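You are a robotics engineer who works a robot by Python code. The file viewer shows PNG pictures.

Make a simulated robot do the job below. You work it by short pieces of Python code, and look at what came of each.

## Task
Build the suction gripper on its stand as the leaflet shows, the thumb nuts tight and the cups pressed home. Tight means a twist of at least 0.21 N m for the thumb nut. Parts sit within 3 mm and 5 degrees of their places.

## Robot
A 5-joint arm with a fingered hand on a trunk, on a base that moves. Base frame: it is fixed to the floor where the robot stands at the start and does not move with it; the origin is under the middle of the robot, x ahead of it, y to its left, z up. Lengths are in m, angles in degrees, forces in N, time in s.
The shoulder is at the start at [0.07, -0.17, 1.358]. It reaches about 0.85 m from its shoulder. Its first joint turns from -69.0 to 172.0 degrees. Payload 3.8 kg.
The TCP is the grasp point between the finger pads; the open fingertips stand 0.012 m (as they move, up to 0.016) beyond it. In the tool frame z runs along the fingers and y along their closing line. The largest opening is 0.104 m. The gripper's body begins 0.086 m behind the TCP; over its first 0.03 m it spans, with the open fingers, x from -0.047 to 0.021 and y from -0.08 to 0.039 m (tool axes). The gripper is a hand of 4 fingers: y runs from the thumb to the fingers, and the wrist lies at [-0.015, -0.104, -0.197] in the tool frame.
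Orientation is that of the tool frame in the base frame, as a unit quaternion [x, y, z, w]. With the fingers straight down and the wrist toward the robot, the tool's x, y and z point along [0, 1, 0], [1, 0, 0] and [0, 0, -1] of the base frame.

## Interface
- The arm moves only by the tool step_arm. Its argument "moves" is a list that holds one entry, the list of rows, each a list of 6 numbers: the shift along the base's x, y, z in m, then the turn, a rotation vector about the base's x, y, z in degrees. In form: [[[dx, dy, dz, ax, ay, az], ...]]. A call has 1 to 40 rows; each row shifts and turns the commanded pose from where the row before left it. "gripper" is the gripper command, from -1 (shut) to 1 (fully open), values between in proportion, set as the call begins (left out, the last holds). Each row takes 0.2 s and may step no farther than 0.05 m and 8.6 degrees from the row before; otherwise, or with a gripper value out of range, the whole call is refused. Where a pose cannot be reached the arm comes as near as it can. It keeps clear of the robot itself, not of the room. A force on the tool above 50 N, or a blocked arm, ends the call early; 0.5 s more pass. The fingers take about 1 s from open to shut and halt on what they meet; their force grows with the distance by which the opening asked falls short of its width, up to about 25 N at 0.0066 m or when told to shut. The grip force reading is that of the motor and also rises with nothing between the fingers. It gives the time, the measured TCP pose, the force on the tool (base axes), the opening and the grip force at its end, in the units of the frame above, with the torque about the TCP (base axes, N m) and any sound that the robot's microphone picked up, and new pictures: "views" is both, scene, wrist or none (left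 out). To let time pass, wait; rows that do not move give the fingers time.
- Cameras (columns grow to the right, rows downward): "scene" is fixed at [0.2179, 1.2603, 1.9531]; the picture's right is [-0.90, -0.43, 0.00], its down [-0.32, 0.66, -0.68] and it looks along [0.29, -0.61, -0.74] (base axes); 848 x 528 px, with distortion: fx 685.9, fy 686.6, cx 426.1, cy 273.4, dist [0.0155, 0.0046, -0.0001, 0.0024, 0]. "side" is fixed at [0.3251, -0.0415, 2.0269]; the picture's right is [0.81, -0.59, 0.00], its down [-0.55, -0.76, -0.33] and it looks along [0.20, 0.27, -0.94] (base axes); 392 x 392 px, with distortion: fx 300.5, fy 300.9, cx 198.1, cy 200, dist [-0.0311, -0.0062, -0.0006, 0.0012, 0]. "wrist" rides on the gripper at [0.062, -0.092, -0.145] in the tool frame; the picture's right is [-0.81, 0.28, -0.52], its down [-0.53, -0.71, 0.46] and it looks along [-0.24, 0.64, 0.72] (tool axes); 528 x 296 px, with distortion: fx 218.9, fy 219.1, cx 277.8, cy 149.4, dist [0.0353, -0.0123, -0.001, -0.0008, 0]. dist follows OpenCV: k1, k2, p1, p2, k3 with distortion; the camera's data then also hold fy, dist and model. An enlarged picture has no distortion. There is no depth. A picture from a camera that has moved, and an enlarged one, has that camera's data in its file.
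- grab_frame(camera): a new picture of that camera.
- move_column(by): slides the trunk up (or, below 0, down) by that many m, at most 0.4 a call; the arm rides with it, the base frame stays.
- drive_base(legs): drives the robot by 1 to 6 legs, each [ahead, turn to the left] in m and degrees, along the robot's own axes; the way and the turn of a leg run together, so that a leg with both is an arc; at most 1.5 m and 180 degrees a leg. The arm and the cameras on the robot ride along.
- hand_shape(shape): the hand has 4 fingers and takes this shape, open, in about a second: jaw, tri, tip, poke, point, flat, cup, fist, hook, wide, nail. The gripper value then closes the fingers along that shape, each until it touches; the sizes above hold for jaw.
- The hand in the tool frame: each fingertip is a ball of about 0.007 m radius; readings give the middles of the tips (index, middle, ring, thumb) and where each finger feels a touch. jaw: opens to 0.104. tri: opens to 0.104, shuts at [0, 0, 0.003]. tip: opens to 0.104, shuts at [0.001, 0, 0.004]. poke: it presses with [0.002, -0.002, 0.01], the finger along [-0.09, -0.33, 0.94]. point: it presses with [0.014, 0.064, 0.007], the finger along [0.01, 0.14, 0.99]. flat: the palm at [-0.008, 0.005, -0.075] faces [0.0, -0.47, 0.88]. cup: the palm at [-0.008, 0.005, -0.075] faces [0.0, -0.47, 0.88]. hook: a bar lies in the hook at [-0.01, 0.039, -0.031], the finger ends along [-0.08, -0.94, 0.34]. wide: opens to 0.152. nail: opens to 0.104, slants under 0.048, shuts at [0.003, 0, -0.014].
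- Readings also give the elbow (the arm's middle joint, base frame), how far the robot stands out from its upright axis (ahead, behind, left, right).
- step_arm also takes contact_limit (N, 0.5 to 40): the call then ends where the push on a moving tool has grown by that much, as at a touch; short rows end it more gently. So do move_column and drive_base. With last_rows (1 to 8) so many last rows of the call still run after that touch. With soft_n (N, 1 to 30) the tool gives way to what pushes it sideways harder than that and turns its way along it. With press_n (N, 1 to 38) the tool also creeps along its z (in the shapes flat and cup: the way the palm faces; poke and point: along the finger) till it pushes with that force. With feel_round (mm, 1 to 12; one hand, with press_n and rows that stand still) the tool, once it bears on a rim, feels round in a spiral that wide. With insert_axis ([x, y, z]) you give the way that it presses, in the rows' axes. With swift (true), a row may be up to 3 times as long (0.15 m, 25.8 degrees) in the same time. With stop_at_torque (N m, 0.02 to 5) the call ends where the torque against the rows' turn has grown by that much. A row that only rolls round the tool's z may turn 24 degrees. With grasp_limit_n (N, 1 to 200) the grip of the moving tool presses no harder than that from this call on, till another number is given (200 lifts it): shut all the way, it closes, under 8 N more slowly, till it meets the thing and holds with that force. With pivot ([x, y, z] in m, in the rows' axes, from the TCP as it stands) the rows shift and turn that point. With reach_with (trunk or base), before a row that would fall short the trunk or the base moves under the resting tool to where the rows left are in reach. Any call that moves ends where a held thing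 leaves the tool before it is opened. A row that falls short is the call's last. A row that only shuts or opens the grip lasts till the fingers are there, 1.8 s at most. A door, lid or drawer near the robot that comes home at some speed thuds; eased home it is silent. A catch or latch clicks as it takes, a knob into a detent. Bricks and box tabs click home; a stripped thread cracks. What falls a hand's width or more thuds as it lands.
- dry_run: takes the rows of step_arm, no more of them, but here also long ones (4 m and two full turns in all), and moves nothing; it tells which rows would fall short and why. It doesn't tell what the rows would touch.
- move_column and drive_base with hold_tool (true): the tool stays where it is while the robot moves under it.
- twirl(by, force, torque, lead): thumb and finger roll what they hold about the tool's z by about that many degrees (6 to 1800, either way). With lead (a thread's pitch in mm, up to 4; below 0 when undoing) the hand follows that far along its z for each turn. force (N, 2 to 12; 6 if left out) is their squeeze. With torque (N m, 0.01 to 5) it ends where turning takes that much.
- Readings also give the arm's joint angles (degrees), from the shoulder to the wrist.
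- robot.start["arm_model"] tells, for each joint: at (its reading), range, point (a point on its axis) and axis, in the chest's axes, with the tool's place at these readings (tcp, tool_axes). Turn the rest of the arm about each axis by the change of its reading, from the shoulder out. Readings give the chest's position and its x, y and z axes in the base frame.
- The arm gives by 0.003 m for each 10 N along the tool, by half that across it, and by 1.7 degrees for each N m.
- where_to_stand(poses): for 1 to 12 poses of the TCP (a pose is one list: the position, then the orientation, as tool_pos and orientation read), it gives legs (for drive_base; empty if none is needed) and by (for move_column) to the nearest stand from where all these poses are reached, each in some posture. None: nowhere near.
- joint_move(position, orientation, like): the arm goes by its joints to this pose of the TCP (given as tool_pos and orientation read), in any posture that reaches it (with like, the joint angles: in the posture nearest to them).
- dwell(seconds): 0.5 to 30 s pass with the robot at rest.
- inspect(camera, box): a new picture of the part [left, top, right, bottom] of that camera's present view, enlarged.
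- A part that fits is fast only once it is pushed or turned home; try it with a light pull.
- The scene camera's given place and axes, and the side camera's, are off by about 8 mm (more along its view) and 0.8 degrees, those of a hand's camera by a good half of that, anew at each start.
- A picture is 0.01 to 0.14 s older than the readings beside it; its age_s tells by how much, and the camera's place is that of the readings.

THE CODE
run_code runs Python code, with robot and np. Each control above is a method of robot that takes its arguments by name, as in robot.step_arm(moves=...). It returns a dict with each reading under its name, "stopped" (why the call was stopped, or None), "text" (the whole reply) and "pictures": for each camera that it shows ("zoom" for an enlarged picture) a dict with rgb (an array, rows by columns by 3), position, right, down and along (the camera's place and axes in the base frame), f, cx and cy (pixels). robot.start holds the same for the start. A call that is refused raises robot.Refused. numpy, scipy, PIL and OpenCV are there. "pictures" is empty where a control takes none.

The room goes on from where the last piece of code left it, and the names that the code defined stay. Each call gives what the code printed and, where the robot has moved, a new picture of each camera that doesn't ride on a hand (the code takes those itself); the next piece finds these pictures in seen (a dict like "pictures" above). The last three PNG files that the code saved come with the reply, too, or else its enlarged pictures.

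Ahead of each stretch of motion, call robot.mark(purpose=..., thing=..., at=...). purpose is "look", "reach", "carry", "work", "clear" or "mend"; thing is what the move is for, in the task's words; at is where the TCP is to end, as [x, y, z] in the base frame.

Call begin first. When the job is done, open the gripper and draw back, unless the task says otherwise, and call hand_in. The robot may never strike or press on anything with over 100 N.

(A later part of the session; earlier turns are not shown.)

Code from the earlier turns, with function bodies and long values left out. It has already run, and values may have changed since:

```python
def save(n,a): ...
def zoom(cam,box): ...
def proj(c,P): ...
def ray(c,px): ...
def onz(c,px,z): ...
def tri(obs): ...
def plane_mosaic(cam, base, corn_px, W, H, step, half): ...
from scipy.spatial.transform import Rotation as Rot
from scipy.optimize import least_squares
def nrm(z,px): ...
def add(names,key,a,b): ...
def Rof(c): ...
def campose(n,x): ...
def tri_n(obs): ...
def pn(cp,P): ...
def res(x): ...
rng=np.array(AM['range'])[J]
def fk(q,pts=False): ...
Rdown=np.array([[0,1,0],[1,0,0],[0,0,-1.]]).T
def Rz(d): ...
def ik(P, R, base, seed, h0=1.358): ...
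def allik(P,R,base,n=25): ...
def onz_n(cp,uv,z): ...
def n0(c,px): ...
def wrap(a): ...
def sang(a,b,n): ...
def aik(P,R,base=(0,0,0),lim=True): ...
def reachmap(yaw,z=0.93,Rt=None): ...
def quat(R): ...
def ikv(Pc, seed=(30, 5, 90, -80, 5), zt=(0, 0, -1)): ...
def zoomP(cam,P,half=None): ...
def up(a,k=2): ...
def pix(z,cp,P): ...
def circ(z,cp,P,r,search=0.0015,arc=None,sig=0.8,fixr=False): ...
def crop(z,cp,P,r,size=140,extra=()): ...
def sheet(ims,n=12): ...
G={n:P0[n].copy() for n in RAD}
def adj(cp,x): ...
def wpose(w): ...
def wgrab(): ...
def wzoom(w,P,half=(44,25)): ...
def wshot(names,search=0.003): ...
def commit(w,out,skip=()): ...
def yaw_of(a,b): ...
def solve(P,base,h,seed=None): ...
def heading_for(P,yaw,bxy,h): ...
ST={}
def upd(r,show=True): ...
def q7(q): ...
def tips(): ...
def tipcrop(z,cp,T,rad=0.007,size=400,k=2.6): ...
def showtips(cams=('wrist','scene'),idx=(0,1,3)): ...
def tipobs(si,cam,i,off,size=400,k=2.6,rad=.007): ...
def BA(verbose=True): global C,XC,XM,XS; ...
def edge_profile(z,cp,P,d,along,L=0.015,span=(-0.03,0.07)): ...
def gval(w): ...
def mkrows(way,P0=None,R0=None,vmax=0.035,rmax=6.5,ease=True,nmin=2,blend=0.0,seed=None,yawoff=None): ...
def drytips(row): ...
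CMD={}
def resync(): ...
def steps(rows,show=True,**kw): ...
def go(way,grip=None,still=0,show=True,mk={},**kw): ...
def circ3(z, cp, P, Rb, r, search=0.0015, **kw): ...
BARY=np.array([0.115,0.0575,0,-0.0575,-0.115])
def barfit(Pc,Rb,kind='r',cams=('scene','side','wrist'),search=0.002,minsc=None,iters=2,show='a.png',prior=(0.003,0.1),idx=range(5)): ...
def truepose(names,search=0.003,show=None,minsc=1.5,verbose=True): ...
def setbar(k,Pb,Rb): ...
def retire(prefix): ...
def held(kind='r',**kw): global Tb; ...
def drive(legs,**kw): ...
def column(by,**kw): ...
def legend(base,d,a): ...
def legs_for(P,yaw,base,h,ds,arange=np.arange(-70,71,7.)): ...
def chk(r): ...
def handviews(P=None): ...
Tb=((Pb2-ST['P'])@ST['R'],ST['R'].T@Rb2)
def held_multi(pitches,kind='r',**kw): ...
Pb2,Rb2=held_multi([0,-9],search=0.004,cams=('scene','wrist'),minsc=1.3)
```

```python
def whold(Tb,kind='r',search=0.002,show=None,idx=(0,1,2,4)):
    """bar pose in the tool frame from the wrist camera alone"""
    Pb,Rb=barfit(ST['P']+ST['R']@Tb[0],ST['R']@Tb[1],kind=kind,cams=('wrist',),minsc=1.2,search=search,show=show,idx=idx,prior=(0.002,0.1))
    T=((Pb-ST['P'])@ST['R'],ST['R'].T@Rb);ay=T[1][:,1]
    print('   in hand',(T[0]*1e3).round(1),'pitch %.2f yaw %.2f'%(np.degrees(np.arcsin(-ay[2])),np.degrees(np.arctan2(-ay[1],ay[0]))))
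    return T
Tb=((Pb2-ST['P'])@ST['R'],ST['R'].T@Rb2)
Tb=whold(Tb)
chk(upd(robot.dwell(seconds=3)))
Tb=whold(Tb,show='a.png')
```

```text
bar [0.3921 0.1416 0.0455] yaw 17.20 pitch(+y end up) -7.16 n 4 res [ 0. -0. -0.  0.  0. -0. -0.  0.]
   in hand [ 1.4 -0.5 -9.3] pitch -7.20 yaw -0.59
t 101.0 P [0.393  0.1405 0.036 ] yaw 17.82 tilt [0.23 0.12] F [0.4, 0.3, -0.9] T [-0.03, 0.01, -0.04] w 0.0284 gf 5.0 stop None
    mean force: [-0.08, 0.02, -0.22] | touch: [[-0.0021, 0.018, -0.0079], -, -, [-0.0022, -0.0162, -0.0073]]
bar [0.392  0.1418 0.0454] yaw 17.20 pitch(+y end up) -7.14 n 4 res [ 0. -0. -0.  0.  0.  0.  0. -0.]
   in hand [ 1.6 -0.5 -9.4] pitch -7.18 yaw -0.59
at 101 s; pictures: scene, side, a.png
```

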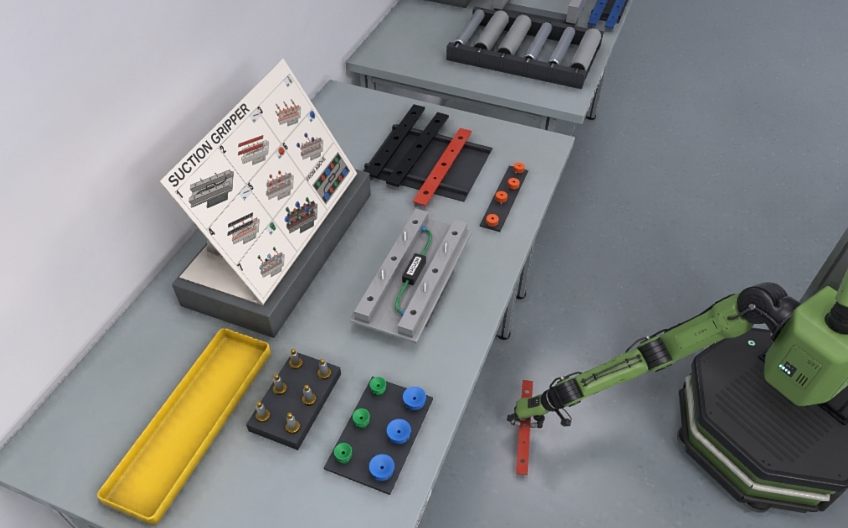

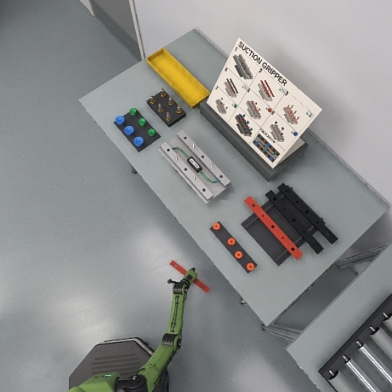

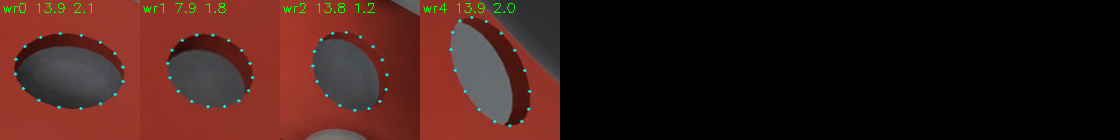

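```python
def mkrows(way,P0=None,R0=None,vmax=0.035,rmax=6.5,ramp=2,nmin=2,blend=0.0,seed=None,Rt=None):
    """rows through the way points; the tool's z ends along Rt (default: straight down), heading as the arm needs"""
    zt1=np.array([0,0,-1.]) if Rt is None else np.array(Rt,float);zt0=R0[:,2]
    pts=np.array([P0]+[np.array(p,float) for p in way])
    if blend>0 and len(pts)>2:
        new=[pts[0]]
        for a,b,c in zip(pts[:-2],pts[1:-1],pts[2:]):
            la=np.linalg.norm(b-a);lc=np.linalg.norm(c-b);ra=min(blend,la*.5);rc=min(blend,lc*.5)
            p1=b+(a-b)/la*ra;p2=b+(c-b)/lc*rc
            new+=[(1-t)**2*p1+2*t*(1-t)*b+t*t*p2 for t in np.linspace(0,1,7)]
        pts=np.array(new+[pts[-1]])
    seg=np.linalg.norm(np.diff(pts,axis=0),axis=1)+1e-9;cum=np.r_[0,np.cumsum(seg)]
    def at(s,q):
        p=np.array([np.interp(s,cum,pts[:,k]) for k in range(3)]);z=zt0+(zt1-zt0)*s/cum[-1];z/=np.linalg.norm(z)
        q,R,m=solveR(p,z,ST['base'],ST['h'],q);return p,R,q,m
    ss=np.linspace(0,cum[-1],max(6,int(cum[-1]/0.008)));q=ST['q'];Rs=[];mm=99
    for s in ss:
        p,R,q,m=at(s,q);Rs.append(R);mm=min(mm,m)
    assert mm>0.5,('out of reach',mm)
    da=np.array([np.degrees(Rot.from_matrix(b@a.T).magnitude()) for a,b in zip(Rs[:-1],Rs[1:])])
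    cost=np.r_[0,np.cumsum(np.maximum(np.diff(ss)/vmax,da/rmax))]+np.arange(len(ss))*1e-9
    for n in range(nmin,60):
        i=np.arange(n);wt=np.minimum(1,np.minimum((i+1)/(ramp+0.5),(n-i)/(ramp+1.)))
        if wt.sum()>=cost[-1]:break
    sk=np.interp(np.cumsum(wt)/wt.sum()*cost[-1],cost,ss)
    rows=[];Pp=P0;Rp=R0;q=ST['q']
    for s in sk:
        p,R,q,m=at(s,q);rows.append(np.r_[p-Pp,np.degrees(Rot.from_matrix(R@Rp.T).as_rotvec())].tolist());Pp=p;Rp=R
    mkrows.end=(Pp,Rp,np.degrees(np.arctan2(Rp[1,1],Rp[0,1])),q,mm)
    return rows
def solveR(P,z,base,h,seed=None):
    B=Rz(base[2]);Pc=B.T@(np.array(P,float)-[base[0],base[1],h])
    if seed is None: seed=solve(P,base,h)[0]
    q,_,e,m=ikv(Pc,seed,B.T@z);return q,B@fk(q)[1],(m if e<1e-5 else -99)
robot.mark(purpose='mend',thing='red gasket: carry it up from the floor to the near rail',at=(G['hN1']+[0,0,0.03]).tolist())
chk(go([np.array([0.335,0.122,0.19])],mk=dict(vmax=.015,rmax=2,ramp=3)))
Tb=whold(Tb)
chk(column(0.4))
Tb=whold(Tb,show='a.png');save('c.png',handviews(ST['P']+[0,0,.008]))
```

```text
t 104.8 P [0.3364 0.1229 0.1896] yaw 8.44 tilt [ 0.09 -0.07] F [0.9, -0.4, -0.3] T [0.02, 0.0, -0.01] w 0.0279 gf 4.9 stop None
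    touch: [[-0.0019, 0.0159, -0.0079], -, -, [-0.0026, -0.018, -0.0077]] | joints allow a turn about the tool's z of: [0.0, 0.0]
    aim [0.335 0.122 0.19 ] yaw 8.09 err [ 1.4  0.9 -0.4] rows 14 margin 21
bar [0.3341 0.1232 0.1984] yaw 7.84 pitch(+y end up) -7.27 n 1 res [ 0. -0.]
   in hand [ 0.6 -2.2 -8.8] pitch -7.18 yaw -0.59
t 110.1 P [0.3354 0.1227 0.5888] yaw 8.44 tilt [ 0.09 -0.07] F [0.0, 0.3, -0.3] T [0.02, 0.01, 0.0] w 0.0282 gf 5.4 stop None
    touch: [[-0.0025, 0.0166, -0.0085], -, -, [-0.0016, -0.0178, -0.0069]]
    h 0.9581 cmd-read [ 0.1 -0.8  1.4]
bar [0.3346 0.1232 0.5975] yaw 8.85 pitch(+y end up) -9.60 n 2 res [-0.1 -0.1  0.1  0.1]
   in hand [ 0.6 -0.7 -8.7] pitch -9.51 yaw 0.43
at 110 s; pictures: scene, side, a.png, c.png
```

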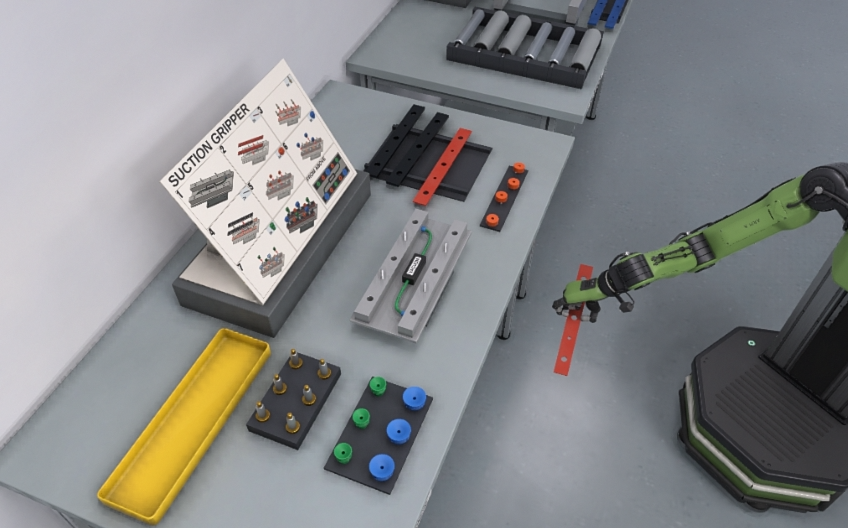

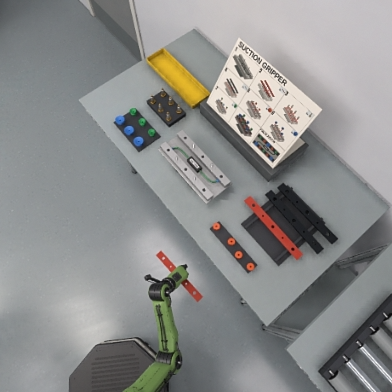

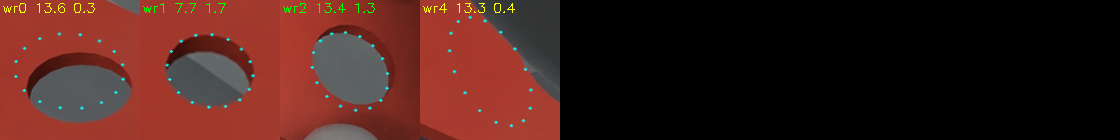

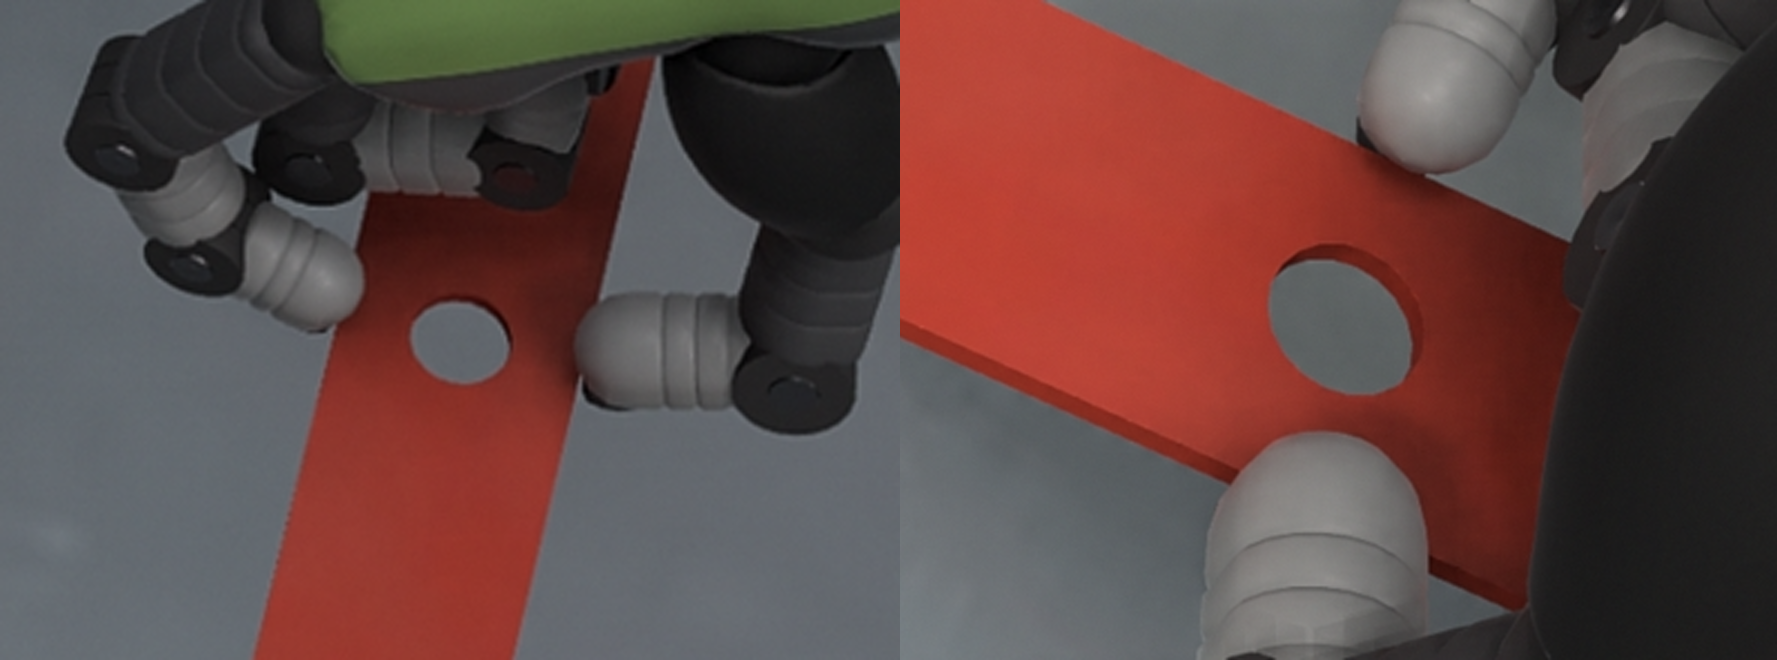

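```python
Pb2,Rb2=held_multi([0,-3,-6],search=0.004,cams=('scene','side','wrist'),minsc=1.3)
Tb=((Pb2-ST['P'])@ST['R'],ST['R'].T@Rb2)
Tb=whold(Tb,show='b.png')
```

```text
bar [0.3342 0.124  0.5975] yaw 7.18 pitch(+y end up) -14.13 n 8 res [ 0.1  0.2 -0.7  0.8  0.7 -2.8 -0.5 -0.4  0.3 -0.3  0.9 -0.1 -0.2  0.5 -1.3  2.1]
bar [0.3342 0.1241 0.5969] yaw 7.17 pitch(+y end up) -14.22 n 7 res [ 0.4 -0.7  0.   0.2 -0.1  0.4 -0.   0.2  0.4 -0.1  0.4 -0.3 -0.9  0. ]
bar [0.3342 0.1241 0.5969] yaw 7.18 pitch(+y end up) -14.09 n 7 res [ 0.6 -1.  -0.   0.1 -0.2  0.7  0.4  0.8  0.  -0.7  0.3 -0.4 -0.7  0.1]
bar [0.3345 0.1236 0.5978] yaw 7.06 pitch(+y end up) -13.53 n 3 res [ 0.1 -0.3 -0.3  0.9  0.2 -0.4]
   in hand [ 1.  -0.7 -9. ] pitch -13.44 yaw -1.36
at 110 s; pictures: a.png, b.png
```

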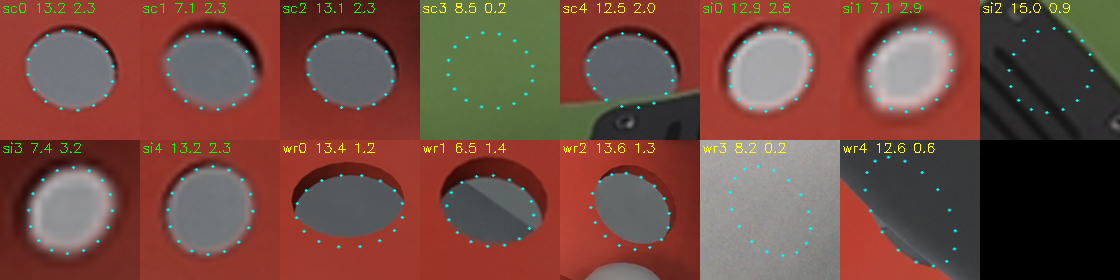

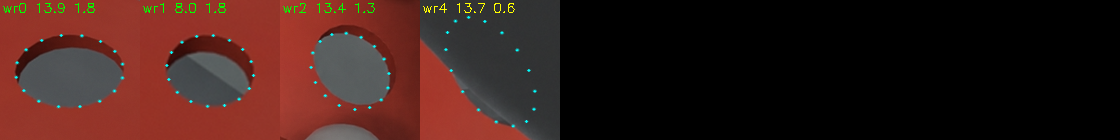

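```python
for n in('hN1','hF1'):
    print(n);o=legs_for(G[n]+[0,0,0.005],3.83+1.0,ST['base'],1.335,[0.3,0.36,0.42,0.48],np.arange(-35,36,7.))
```

```text
hN1
d 0.30 turn 1.4 base [-0.13   0.116 62.154] rel [ 0.598 -0.501 -0.397] margin 41 dyaw/dh 0.062 elbow [ 0.26 -0.34  1.11]
d 0.36 turn -3.2 base [-0.089  0.161 57.594] rel [ 0.575 -0.442 -0.397] margin 34 dyaw/dh 0.067 elbow [ 0.22 -0.33  1.08]
d 0.42 turn -6.7 base [-0.047  0.206 54.035] rel [ 0.541 -0.398 -0.397] margin 28 dyaw/dh 0.076 elbow [ 0.19 -0.33  1.06]
d 0.48 turn -9.7 base [-0.005  0.249 51.088] rel [ 0.5   -0.364 -0.397] margin 24 dyaw/dh 0.087 elbow [ 0.15 -0.32  1.04]
hF1
d 0.36 turn -3.4 base [-0.088  0.161 57.39 ] rel [ 0.63  -0.512 -0.397] margin 48 dyaw/dh 0.055 elbow [ 0.29 -0.34  1.13]
d 0.42 turn -8.6 base [-0.042  0.202 52.157] rel [ 0.613 -0.44  -0.397] margin 40 dyaw/dh 0.052 elbow [ 0.25 -0.32  1.09]
d 0.48 turn -12.4 base [ 0.004  0.242 48.354] rel [ 0.58  -0.391 -0.397] margin 33 dyaw/dh 0.057 elbow [ 0.22 -0.31  1.06]
at 110 s; pictures: none, as the robot has not moved
```

```python
robot.mark(purpose='mend',thing='red gasket: carry it to the far rail',at=(G['hF1']+[0,0,0.03]).tolist())
chk(column(0.4));chk(column(0.065))
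Pb2,Rb2=held_multi([-2,-6],search=0.004,cams=('scene','side'),minsc=1.3)
Tb=((Pb2-ST['P'])@ST['R'],ST['R'].T@Rb2);Tb=whold(Tb,show='b.png')
low=Pb2+Rb2@[0,0.155,-0.003];print('low end',low)
if low[2]>0.985:
    chk(drive([[0.48,-12.4]]))
    Pb2,Rb2=held_multi([-1,-5],search=0.004,cams=('scene','side'),minsc=1.3)
    Tb=((Pb2-ST['P'])@ST['R'],ST['R'].T@Rb2);Tb=whold(Tb,show='b.png')
save('c.png',handviews(ST['P']+[0,0,.008]))
```

```text
t 115.3 P [0.3362 0.122  0.9892] yaw 8.44 tilt [ 0.09 -0.07] F [-0.2, 0.3, 0.4] T [-0.02, 0.01, -0.04] w 0.0281 gf 5.2 stop None
    touch: [[-0.0021, 0.0155, -0.0084], -, -, [-0.0011, -0.0177, -0.0069]]
    h 1.3577 cmd-read [-0.8 -0.1  1. ]
t 116.7 P [0.3361 0.1227 1.0547] yaw 8.44 tilt [ 0.01 -0.16] F [-1.0, 0.3, -0.6] T [0.01, 0.01, 0.01] w 0.0281 gf 4.8 stop None
    touch: [[-0.0018, 0.0169, -0.0082], -, -, [-0.0019, -0.017, -0.0074]]
    h 1.4232 cmd-read [-0.7 -0.8  0.5]
bar [0.3338 0.123  1.0617] yaw 8.25 pitch(+y end up) -16.32 n 6 res [ 0.8 -1.8  0.  -0.2 -0.8  1.7  1.   0.5 -1.2 -0.5 -0.1 -0. ]
bar [0.3338 0.1227 1.0618] yaw 8.25 pitch(+y end up) -16.85 n 5 res [ 0.2 -0.  -0.2  0.1 -0.3 -0.2 -0.4  0.2  0.1 -0. ]
bar [0.3343 0.1238 1.062 ] yaw 8.52 pitch(+y end up) -16.23 n 2 res [ 0.  -0.1 -0.1  0.2]
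   in hand [ 1.3 -1.7 -7.3] pitch -16.07 yaw 0.08
low end [0.3125 0.2694 1.0153]
t 119.7 P [0.6587 0.3648 1.0562] yaw -4.62 tilt [ 0.16 -0.01] F [-0.4, 0.1, -0.1] T [0.01, -0.05, -0.01] w 0.0281 gf 5.6 stop None
    touch: [[-0.0023, 0.0162, -0.0079], -, -, [-0.0023, -0.0179, -0.0069]]
    base [ 0.0028  0.2378 47.7317] 1.4231 cmd-read [ 0.7  0.1 -0.9]
bar [0.6572 0.3669 1.0643] yaw -4.67 pitch(+y end up) -16.79 n 4 res [ 0.4 -0.2 -0.4  0.2  0.2  0.1 -0.2 -0.1]
bar [0.6583 0.3635 1.0631] yaw -6.06 pitch(+y end up) -19.71 n 4 res [-2.1  0.5 -0.2 -4.  -7.9  2.2  0.2 -0. ]
bar [0.6566 0.3665 1.0632] yaw -4.79 pitch(+y end up) -17.14 n 3 res [ 0.   0.  -0.2 -0.1  0.1  0. ]
   in hand [ 1.5 -2.2 -7. ] pitch -17.14 yaw -0.12
at 120 s; pictures: scene, side, a.png, b.png, c.png
```

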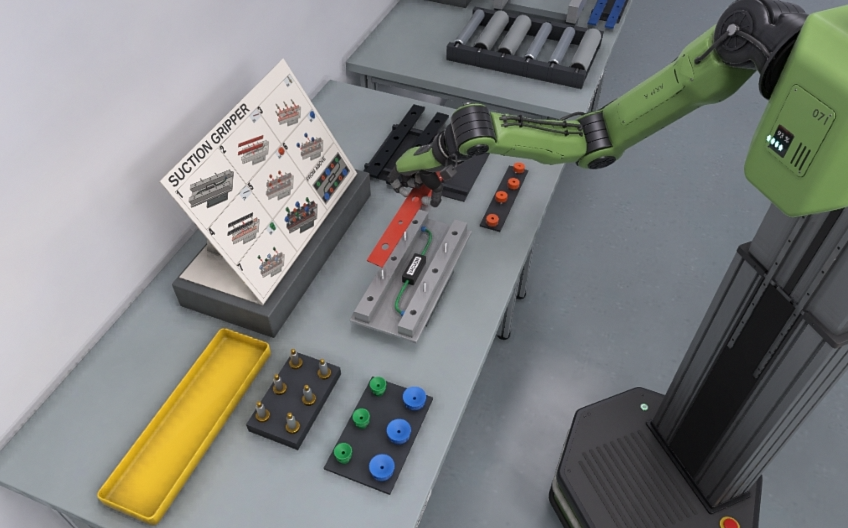

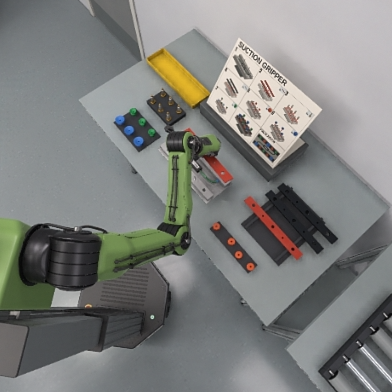

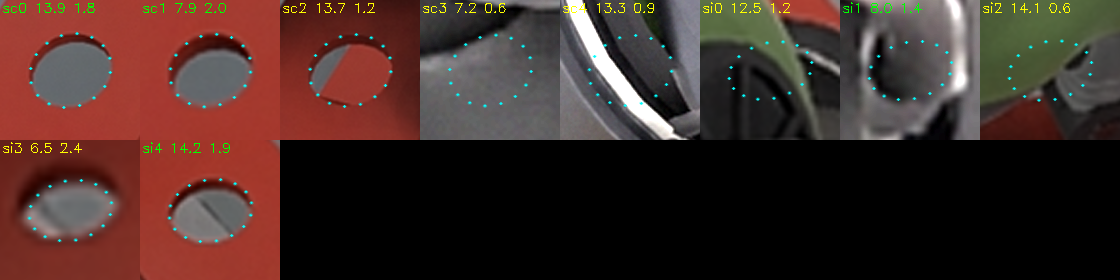

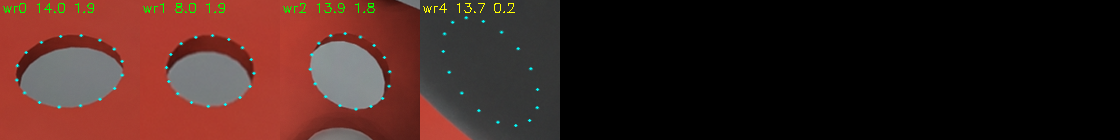

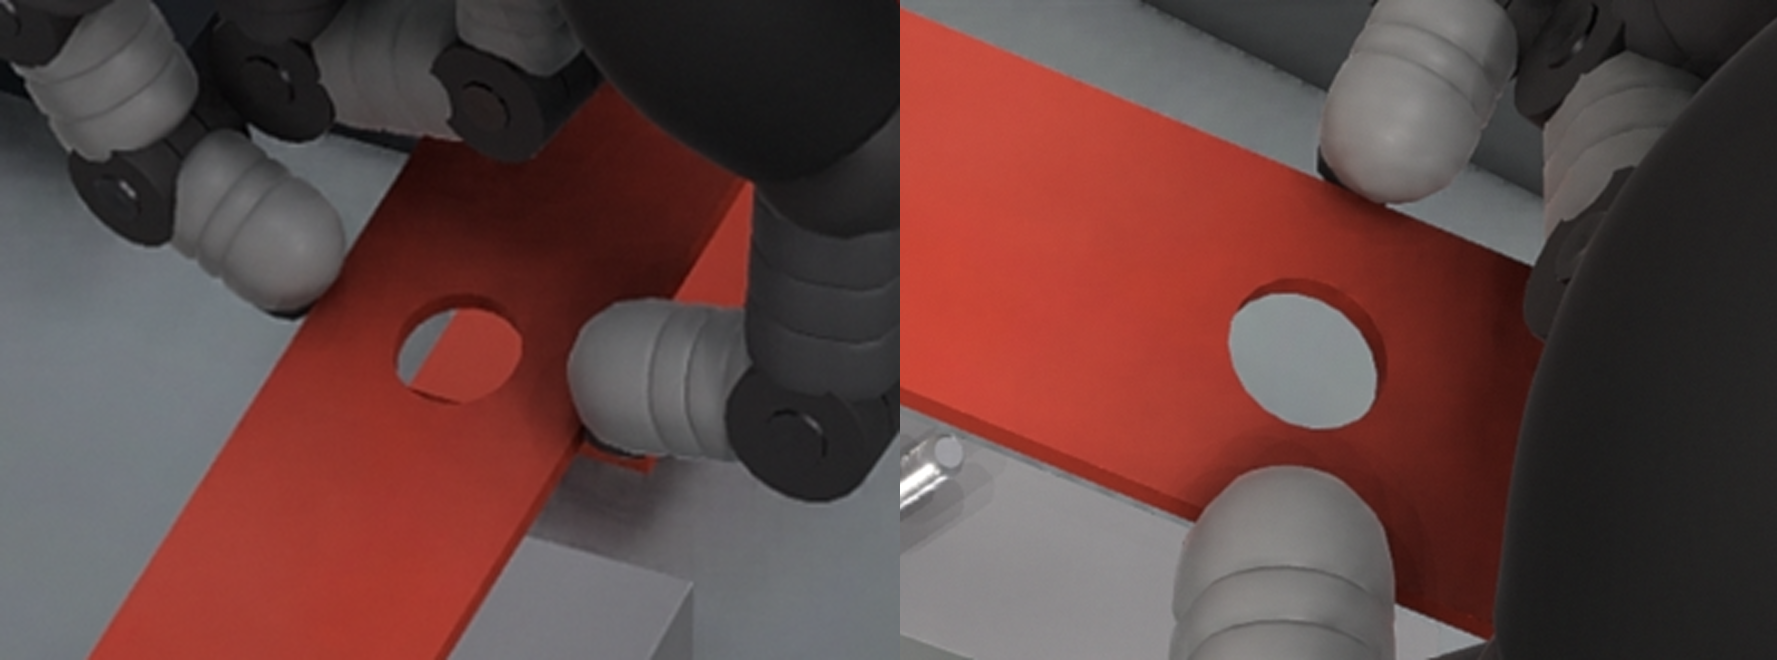

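```python
def ikY(P,Y,seed,base,h,tp=np.zeros(3)):
    """tool point tp at P, the tool's y (pinch line) along Y; the lean about that line is left free"""
    B=Rz(base[2]);Pc=B.T@(np.array(P,float)-[base[0],base[1],h]);Yc=B.T@np.array(Y,float)
    def f(q):
        p,R=fk(q);return np.r_[p+R@tp-Pc,(R[:,1]-Yc)*0.3]*1e3
    s=least_squares(f,seed,method='lm');q=s.x;p,R=fk(q)
    m=np.minimum(q-rng[:,0],rng[:,1]-q).min() if np.linalg.norm(s.fun)<0.02 else -99
    return q,B@p+[base[0],base[1],h],B@R,m
def lean(R):return np.degrees(np.arcsin(R[2,0]))
def rowsY(way,yaw,tp=np.zeros(3),vmax=0.02,rmax=3,ramp=2,nmin=2,roll=0.0,blend=0.015,yawat=1.0):
    P0=CMD['P']+CMD['R']@tp;R0=CMD['R'];Y0=R0[:,1];Y1=Rz(yaw)@[np.cos(np.radians(roll)),0,np.sin(np.radians(roll))]
    pts=np.array([P0]+[np.array(p,float) for p in way])
    if blend>0 and len(pts)>2:
        new=[pts[0]]
        for a,b,c in zip(pts[:-2],pts[1:-1],pts[2:]):
            la=np.linalg.norm(b-a);lc=np.linalg.norm(c-b);ra=min(blend,la*.5);rc=min(blend,lc*.5)
            p1=b+(a-b)/la*ra;p2=b+(c-b)/lc*rc
            new+=[(1-t)**2*p1+2*t*(1-t)*b+t*t*p2 for t in np.linspace(0,1,7)]
        pts=np.array(new+[pts[-1]])
    cum=np.r_[0,np.cumsum(np.linalg.norm(np.diff(pts,axis=0),axis=1)+1e-9)]
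    cost=max(cum[-1]/vmax,np.degrees(np.arccos(np.clip(Y0@Y1,-1,1)))/rmax/yawat)
    for n in range(nmin,60):
        i=np.arange(n);wt=np.minimum(1,np.minimum((i+1)/(ramp+0.5),(n-i)/(ramp+1.)))
        if wt.sum()>=cost:break
    rows=[];Pp=CMD['P'];Rp=R0;q=ST['q'];ln=[]
    for u in np.cumsum(wt)/wt.sum():
        p=np.array([np.interp(u*cum[-1],cum,pts[:,k]) for k in range(3)]);Y=Y0+(Y1-Y0)*min(1,u/yawat);Y/=np.linalg.norm(Y)
        q,Pt,R,m=ikY(p,Y,q,ST['base'],ST['h'],tp);assert m>0.5,('reach',m)
        rows.append(np.r_[Pt-Pp,np.degrees(Rot.from_matrix(R@Rp.T).as_rotvec())]);Pp=Pt;Rp=R;ln.append(lean(R))
    print('    rows',n,'lean',np.round(ln,1))
    return rows
HN=['hN0','hN1','hN2','hF0','hF1','hF2']
Pt,Rt=truepose(HN+['kN0','kN1','kF0','kF1'],show='a.png')
Pb2,Rb2=held(search=0.002,cams=('scene','wrist'),minsc=1.5,show='b.png')
print((Pb2-Pt)@Rt)
for z in (0.995,0.96,0.936):
    q,P_,R_,m=ikY(G['hF1']*[1,1,0]+[0,0,z],Rz(3.95)@[1,0,0],ST['q'],ST['base'],ST['h'],np.array([0.0015,-0.001,-0.008]));print(z,lean(R_),m)
```

```text
true [0.6589 0.3655 1.0578] d(mm) [0.2 0.7 1.6] drot [ 0.07  0.05 -0.15] n 4 rms 0.8 true-cmd [-0.5  0.6  2.5]
bar [0.657  0.3665 1.0637] yaw -4.95 pitch(+y end up) -16.78 n 5 res [ 0.2 -0.1  0.7  1.4  0.8 -2.8  0.7 -1.8  0.9 -1.1]
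   in tool [ 1.6 -1.8 -7.5] yaw in hand -0.33
[ 0.0008 -0.0019 -0.0059]
0.995 3.0939244361760556 41.92486056445962
0.96 4.654636897860642 44.993248847229154
0.936 5.780623495528357 44.35385909765513
at 120 s; pictures: a.png, b.png
```

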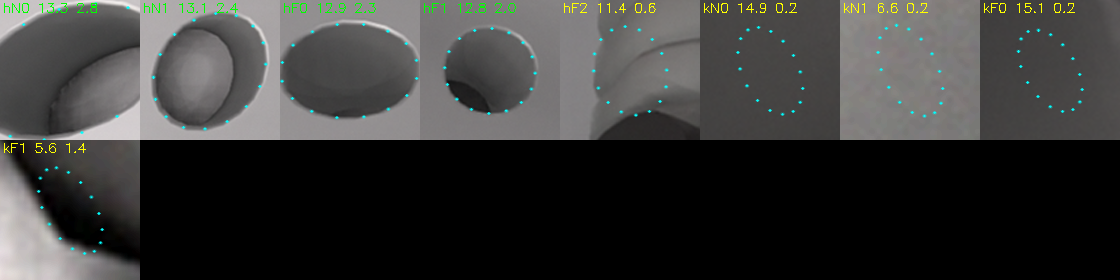

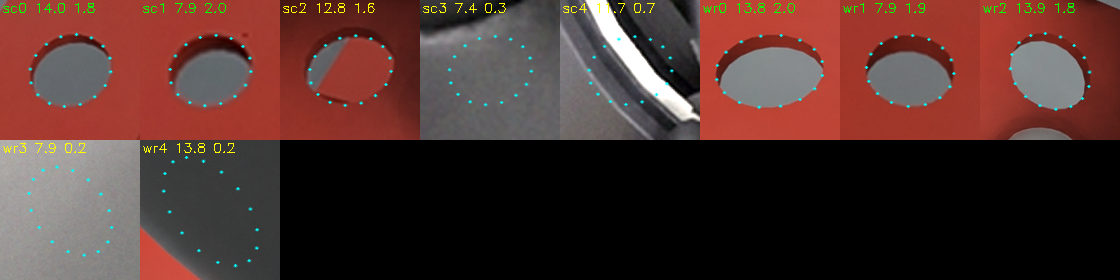

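```python
YS=3.83;AX=Rz(YS)@[1,0,0];AL=Rz(YS)@[0,1,0]
tp=np.array([-0.002,-0.0019,-0.0075])
Pp=G['hF1']-AL*0.0033;Pp[2]=0.9605
robot.mark(purpose='carry',thing='red gasket, onto the far rail',at=(G['hF1']+[0,0,0.0]).tolist())
rows=rowsY([Pp+[0,0,0.04],Pp],YS+0.2,tp,vmax=0.02,ramp=2,yawat=0.65,blend=0.02)
rows=rows[:-2]+[rows[-2]*0.55,rows[-2]*0.45,rows[-1]*0.6,rows[-1]*0.4]
r=steps(rows)
save('c.png',handviews(ST['P']+[0,0,.008]))
save('a.png',up(zoomP('scene',G['hF1']+[0,0,.02],(100,62))['rgb'],2))
save('b.png',up(wgrab()['rgb'],2))
```

```text
rows 8 lean [0.4 1.  1.6 2.1 2.5 3.6 4.2 4.5]
t 122.1 P [0.6834 0.4156 0.9538] yaw 3.98 tilt [-0.56  4.43] F [0.1, -0.5, -1.0] T [-0.03, -0.01, 0.0] w 0.0283 gf 4.9 stop None
    touch: [[-0.0028, 0.0171, -0.008], -, -, [-0.0029, -0.0174, -0.0065]] | joints allow a turn about the tool's z of: [0.0, 0.0]
at 122 s; pictures: scene, side, c.png, a.png, b.png
```

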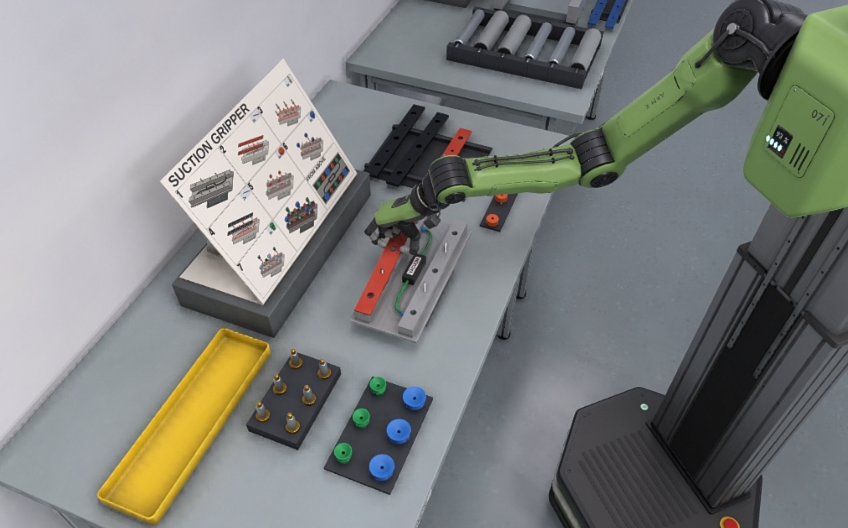

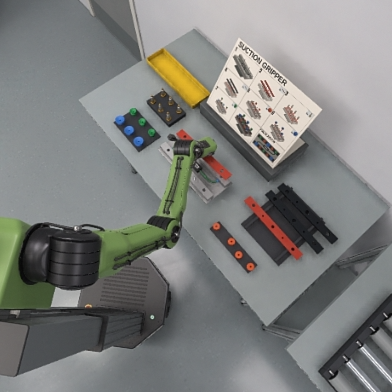

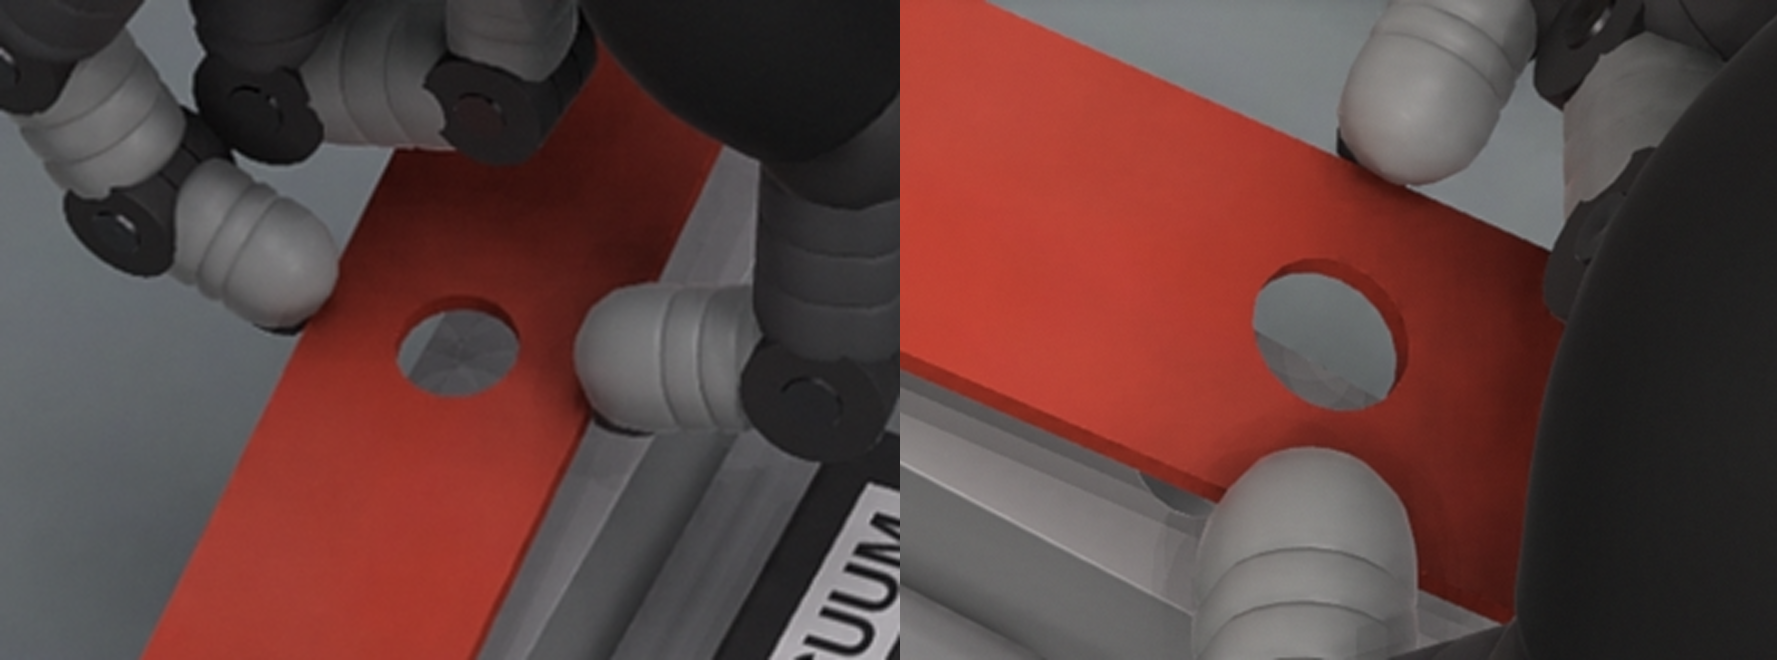

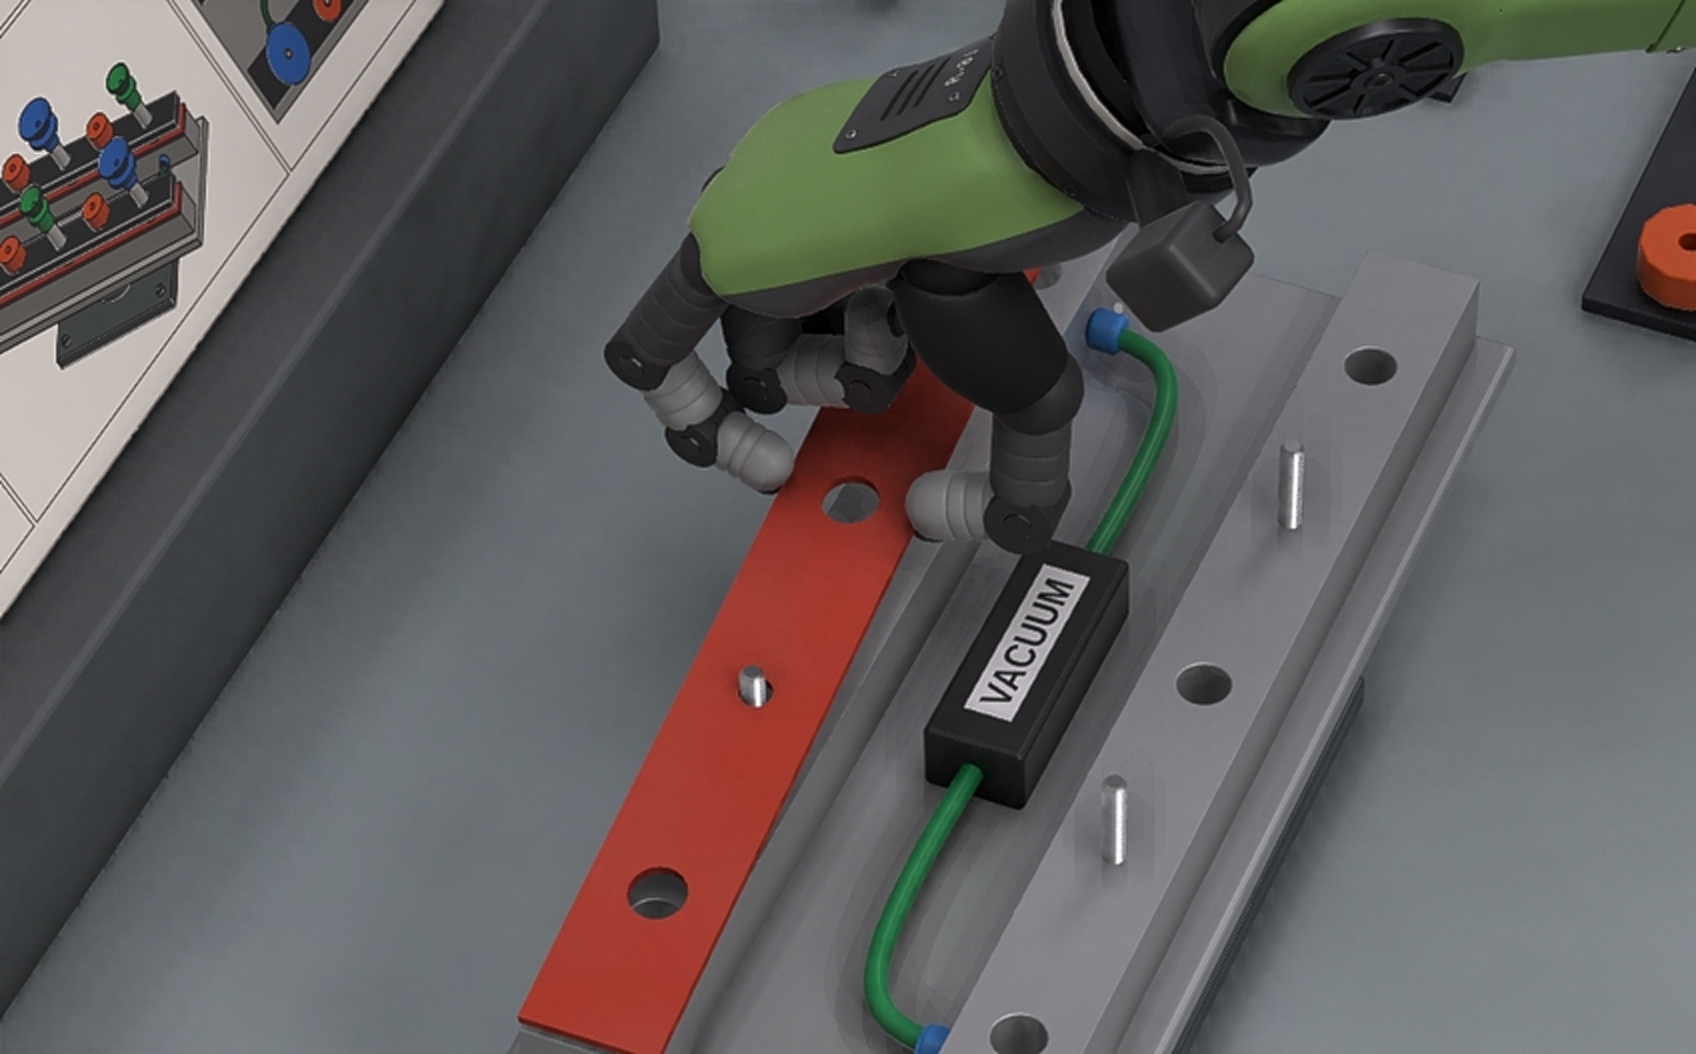

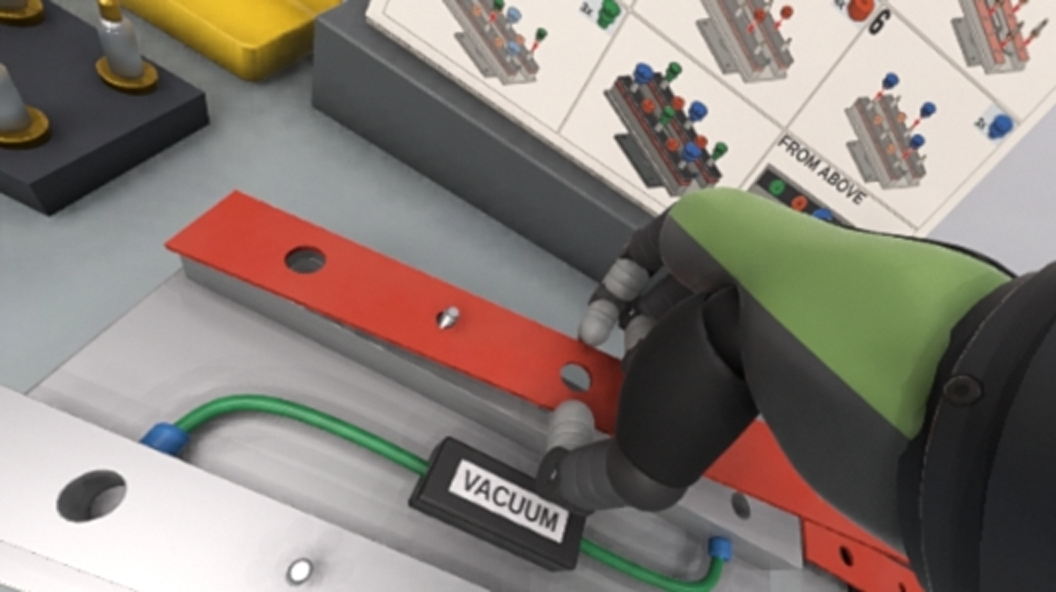

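```python
def stand_frame():
    global YS,AX,AL
    YS=(yaw_of('hN0','hN2')+yaw_of('hF0','hF2'))/2;AX=Rz(YS)@[1,0,0];AL=Rz(YS)@[0,1,0]
stand_frame()
def rel(P,n):d=P-G[n];return (np.array([d@AX,d@AL,d[2]])*1e3).round(1)
Pb2,Rb2=barfit(G['hF1']+[0,0,0.028],Rz(YS)@Rot.from_euler('x',-9.3,degrees=True).as_matrix(),cams=('scene','side'),search=0.003,minsc=1.5,idx=(0,2,4))
for i in range(5):print(i,rel(Pb2+Rb2@[0,BARY[i],-0.0015]-AL*BARY[i],'hF1'))
Pb3,Rb3=barfit(Pb2,Rb2,cams=('scene','side','wrist'),search=0.002,minsc=1.5,idx=(0,2,4),show='b.png')
for i in range(5):print(i,rel(Pb3+Rb3@[0,BARY[i],-0.0015]-AL*BARY[i],'hF1'))
print(YS,CMD['P'],ST['P'])
```

```text
bar [0.682  0.4177 0.9623] yaw 4.51 pitch(+y end up) -9.18 n 3 res [-0.4 -0.2 -0.3  0.3 -0.  -0. ]
0 [-1.6 -0.1  9.7]
1 [-0.9  0.7 18.9]
2 [-0.2  1.4 28.1]
3 [ 0.5  2.1 37.2]
4 [ 1.2  2.9 46.4]
bar [0.682  0.4177 0.9623] yaw 4.56 pitch(+y end up) -9.10 n 4 res [ 0.1 -0.   0.4  0.3 -0.  -0.  -2.7 -1.6]
0 [-1.7  0.   9.8]
1 [-1.   0.7 18.9]
2 [-0.3  1.5 28. ]
3 [ 0.5  2.2 37.1]
4 [ 1.2  2.9 46.2]
3.8136891670140085 [0.6843 0.4155 0.9532] [0.6834 0.4156 0.9538]
at 122 s; pictures: a.png, b.png
```

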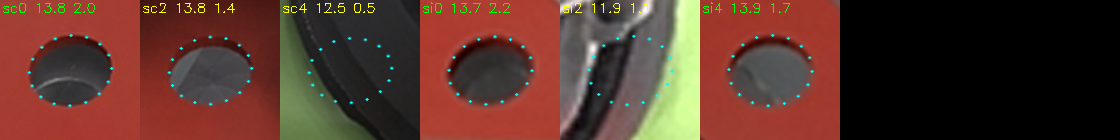

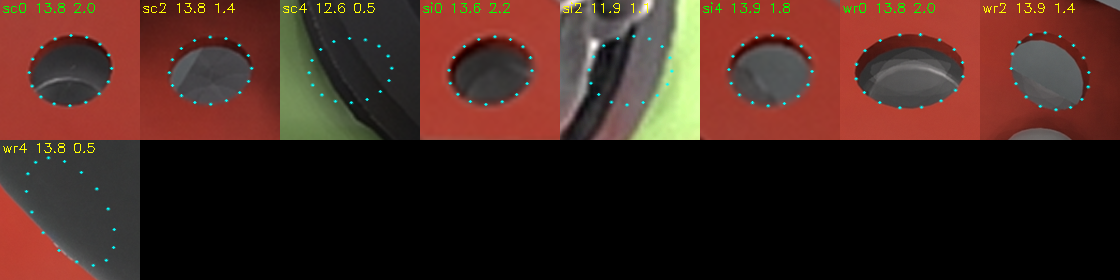

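```python
Pp=CMD['P']+CMD['R']@tp;yc=np.degrees(np.arctan2(CMD['R'][1,1],CMD['R'][0,1]))
rows=rowsY([Pp-AL*0.0014+AX*0.0002+[0,0,-0.005],Pp-AL*0.0014+AX*0.0002+[0,0,-0.0255]],yc-0.6,tp,vmax=0.004,ramp=1,yawat=0.25,blend=0.002)
r=steps(rows,contact_limit=2.5)
save('a.png',up(zoomP('scene',G['hF1']+[0,0,.02],(100,62))['rgb'],2))
save('b.png',up(wgrab()['rgb'],2))
save('c.png',up(zoomP('side',G['hF1']-AL*.06)['rgb'],2))
```

```text
rows 8 lean [4.7 5.1 5.2 5.4 5.6 5.8 5.9 6. ]
t 125.3 P [0.6852 0.4146 0.9272] yaw 3.74 tilt [-0.59  5.57] F [-2.4, 1.3, -1.0] T [0.03, -0.04, 0.02] w 0.0275 gf 4.6 stop stopped in row 8: the force on the tool changed by as much as was asked; the commanded pose now lies on the row's line, as far along as the tool got
    touch: [[-0.0012, 0.0166, -0.0066], -, -, [-0.0028, -0.0175, -0.0068]] | joints allow a turn about the tool's z of: [0.0, 0.0] | stopped in row 8: the force on the tool changed by as much as was asked; the commanded pose now lies on the row's line, as far along as the tool got
at 125 s; pictures: scene, side, a.png, b.png, c.png
```

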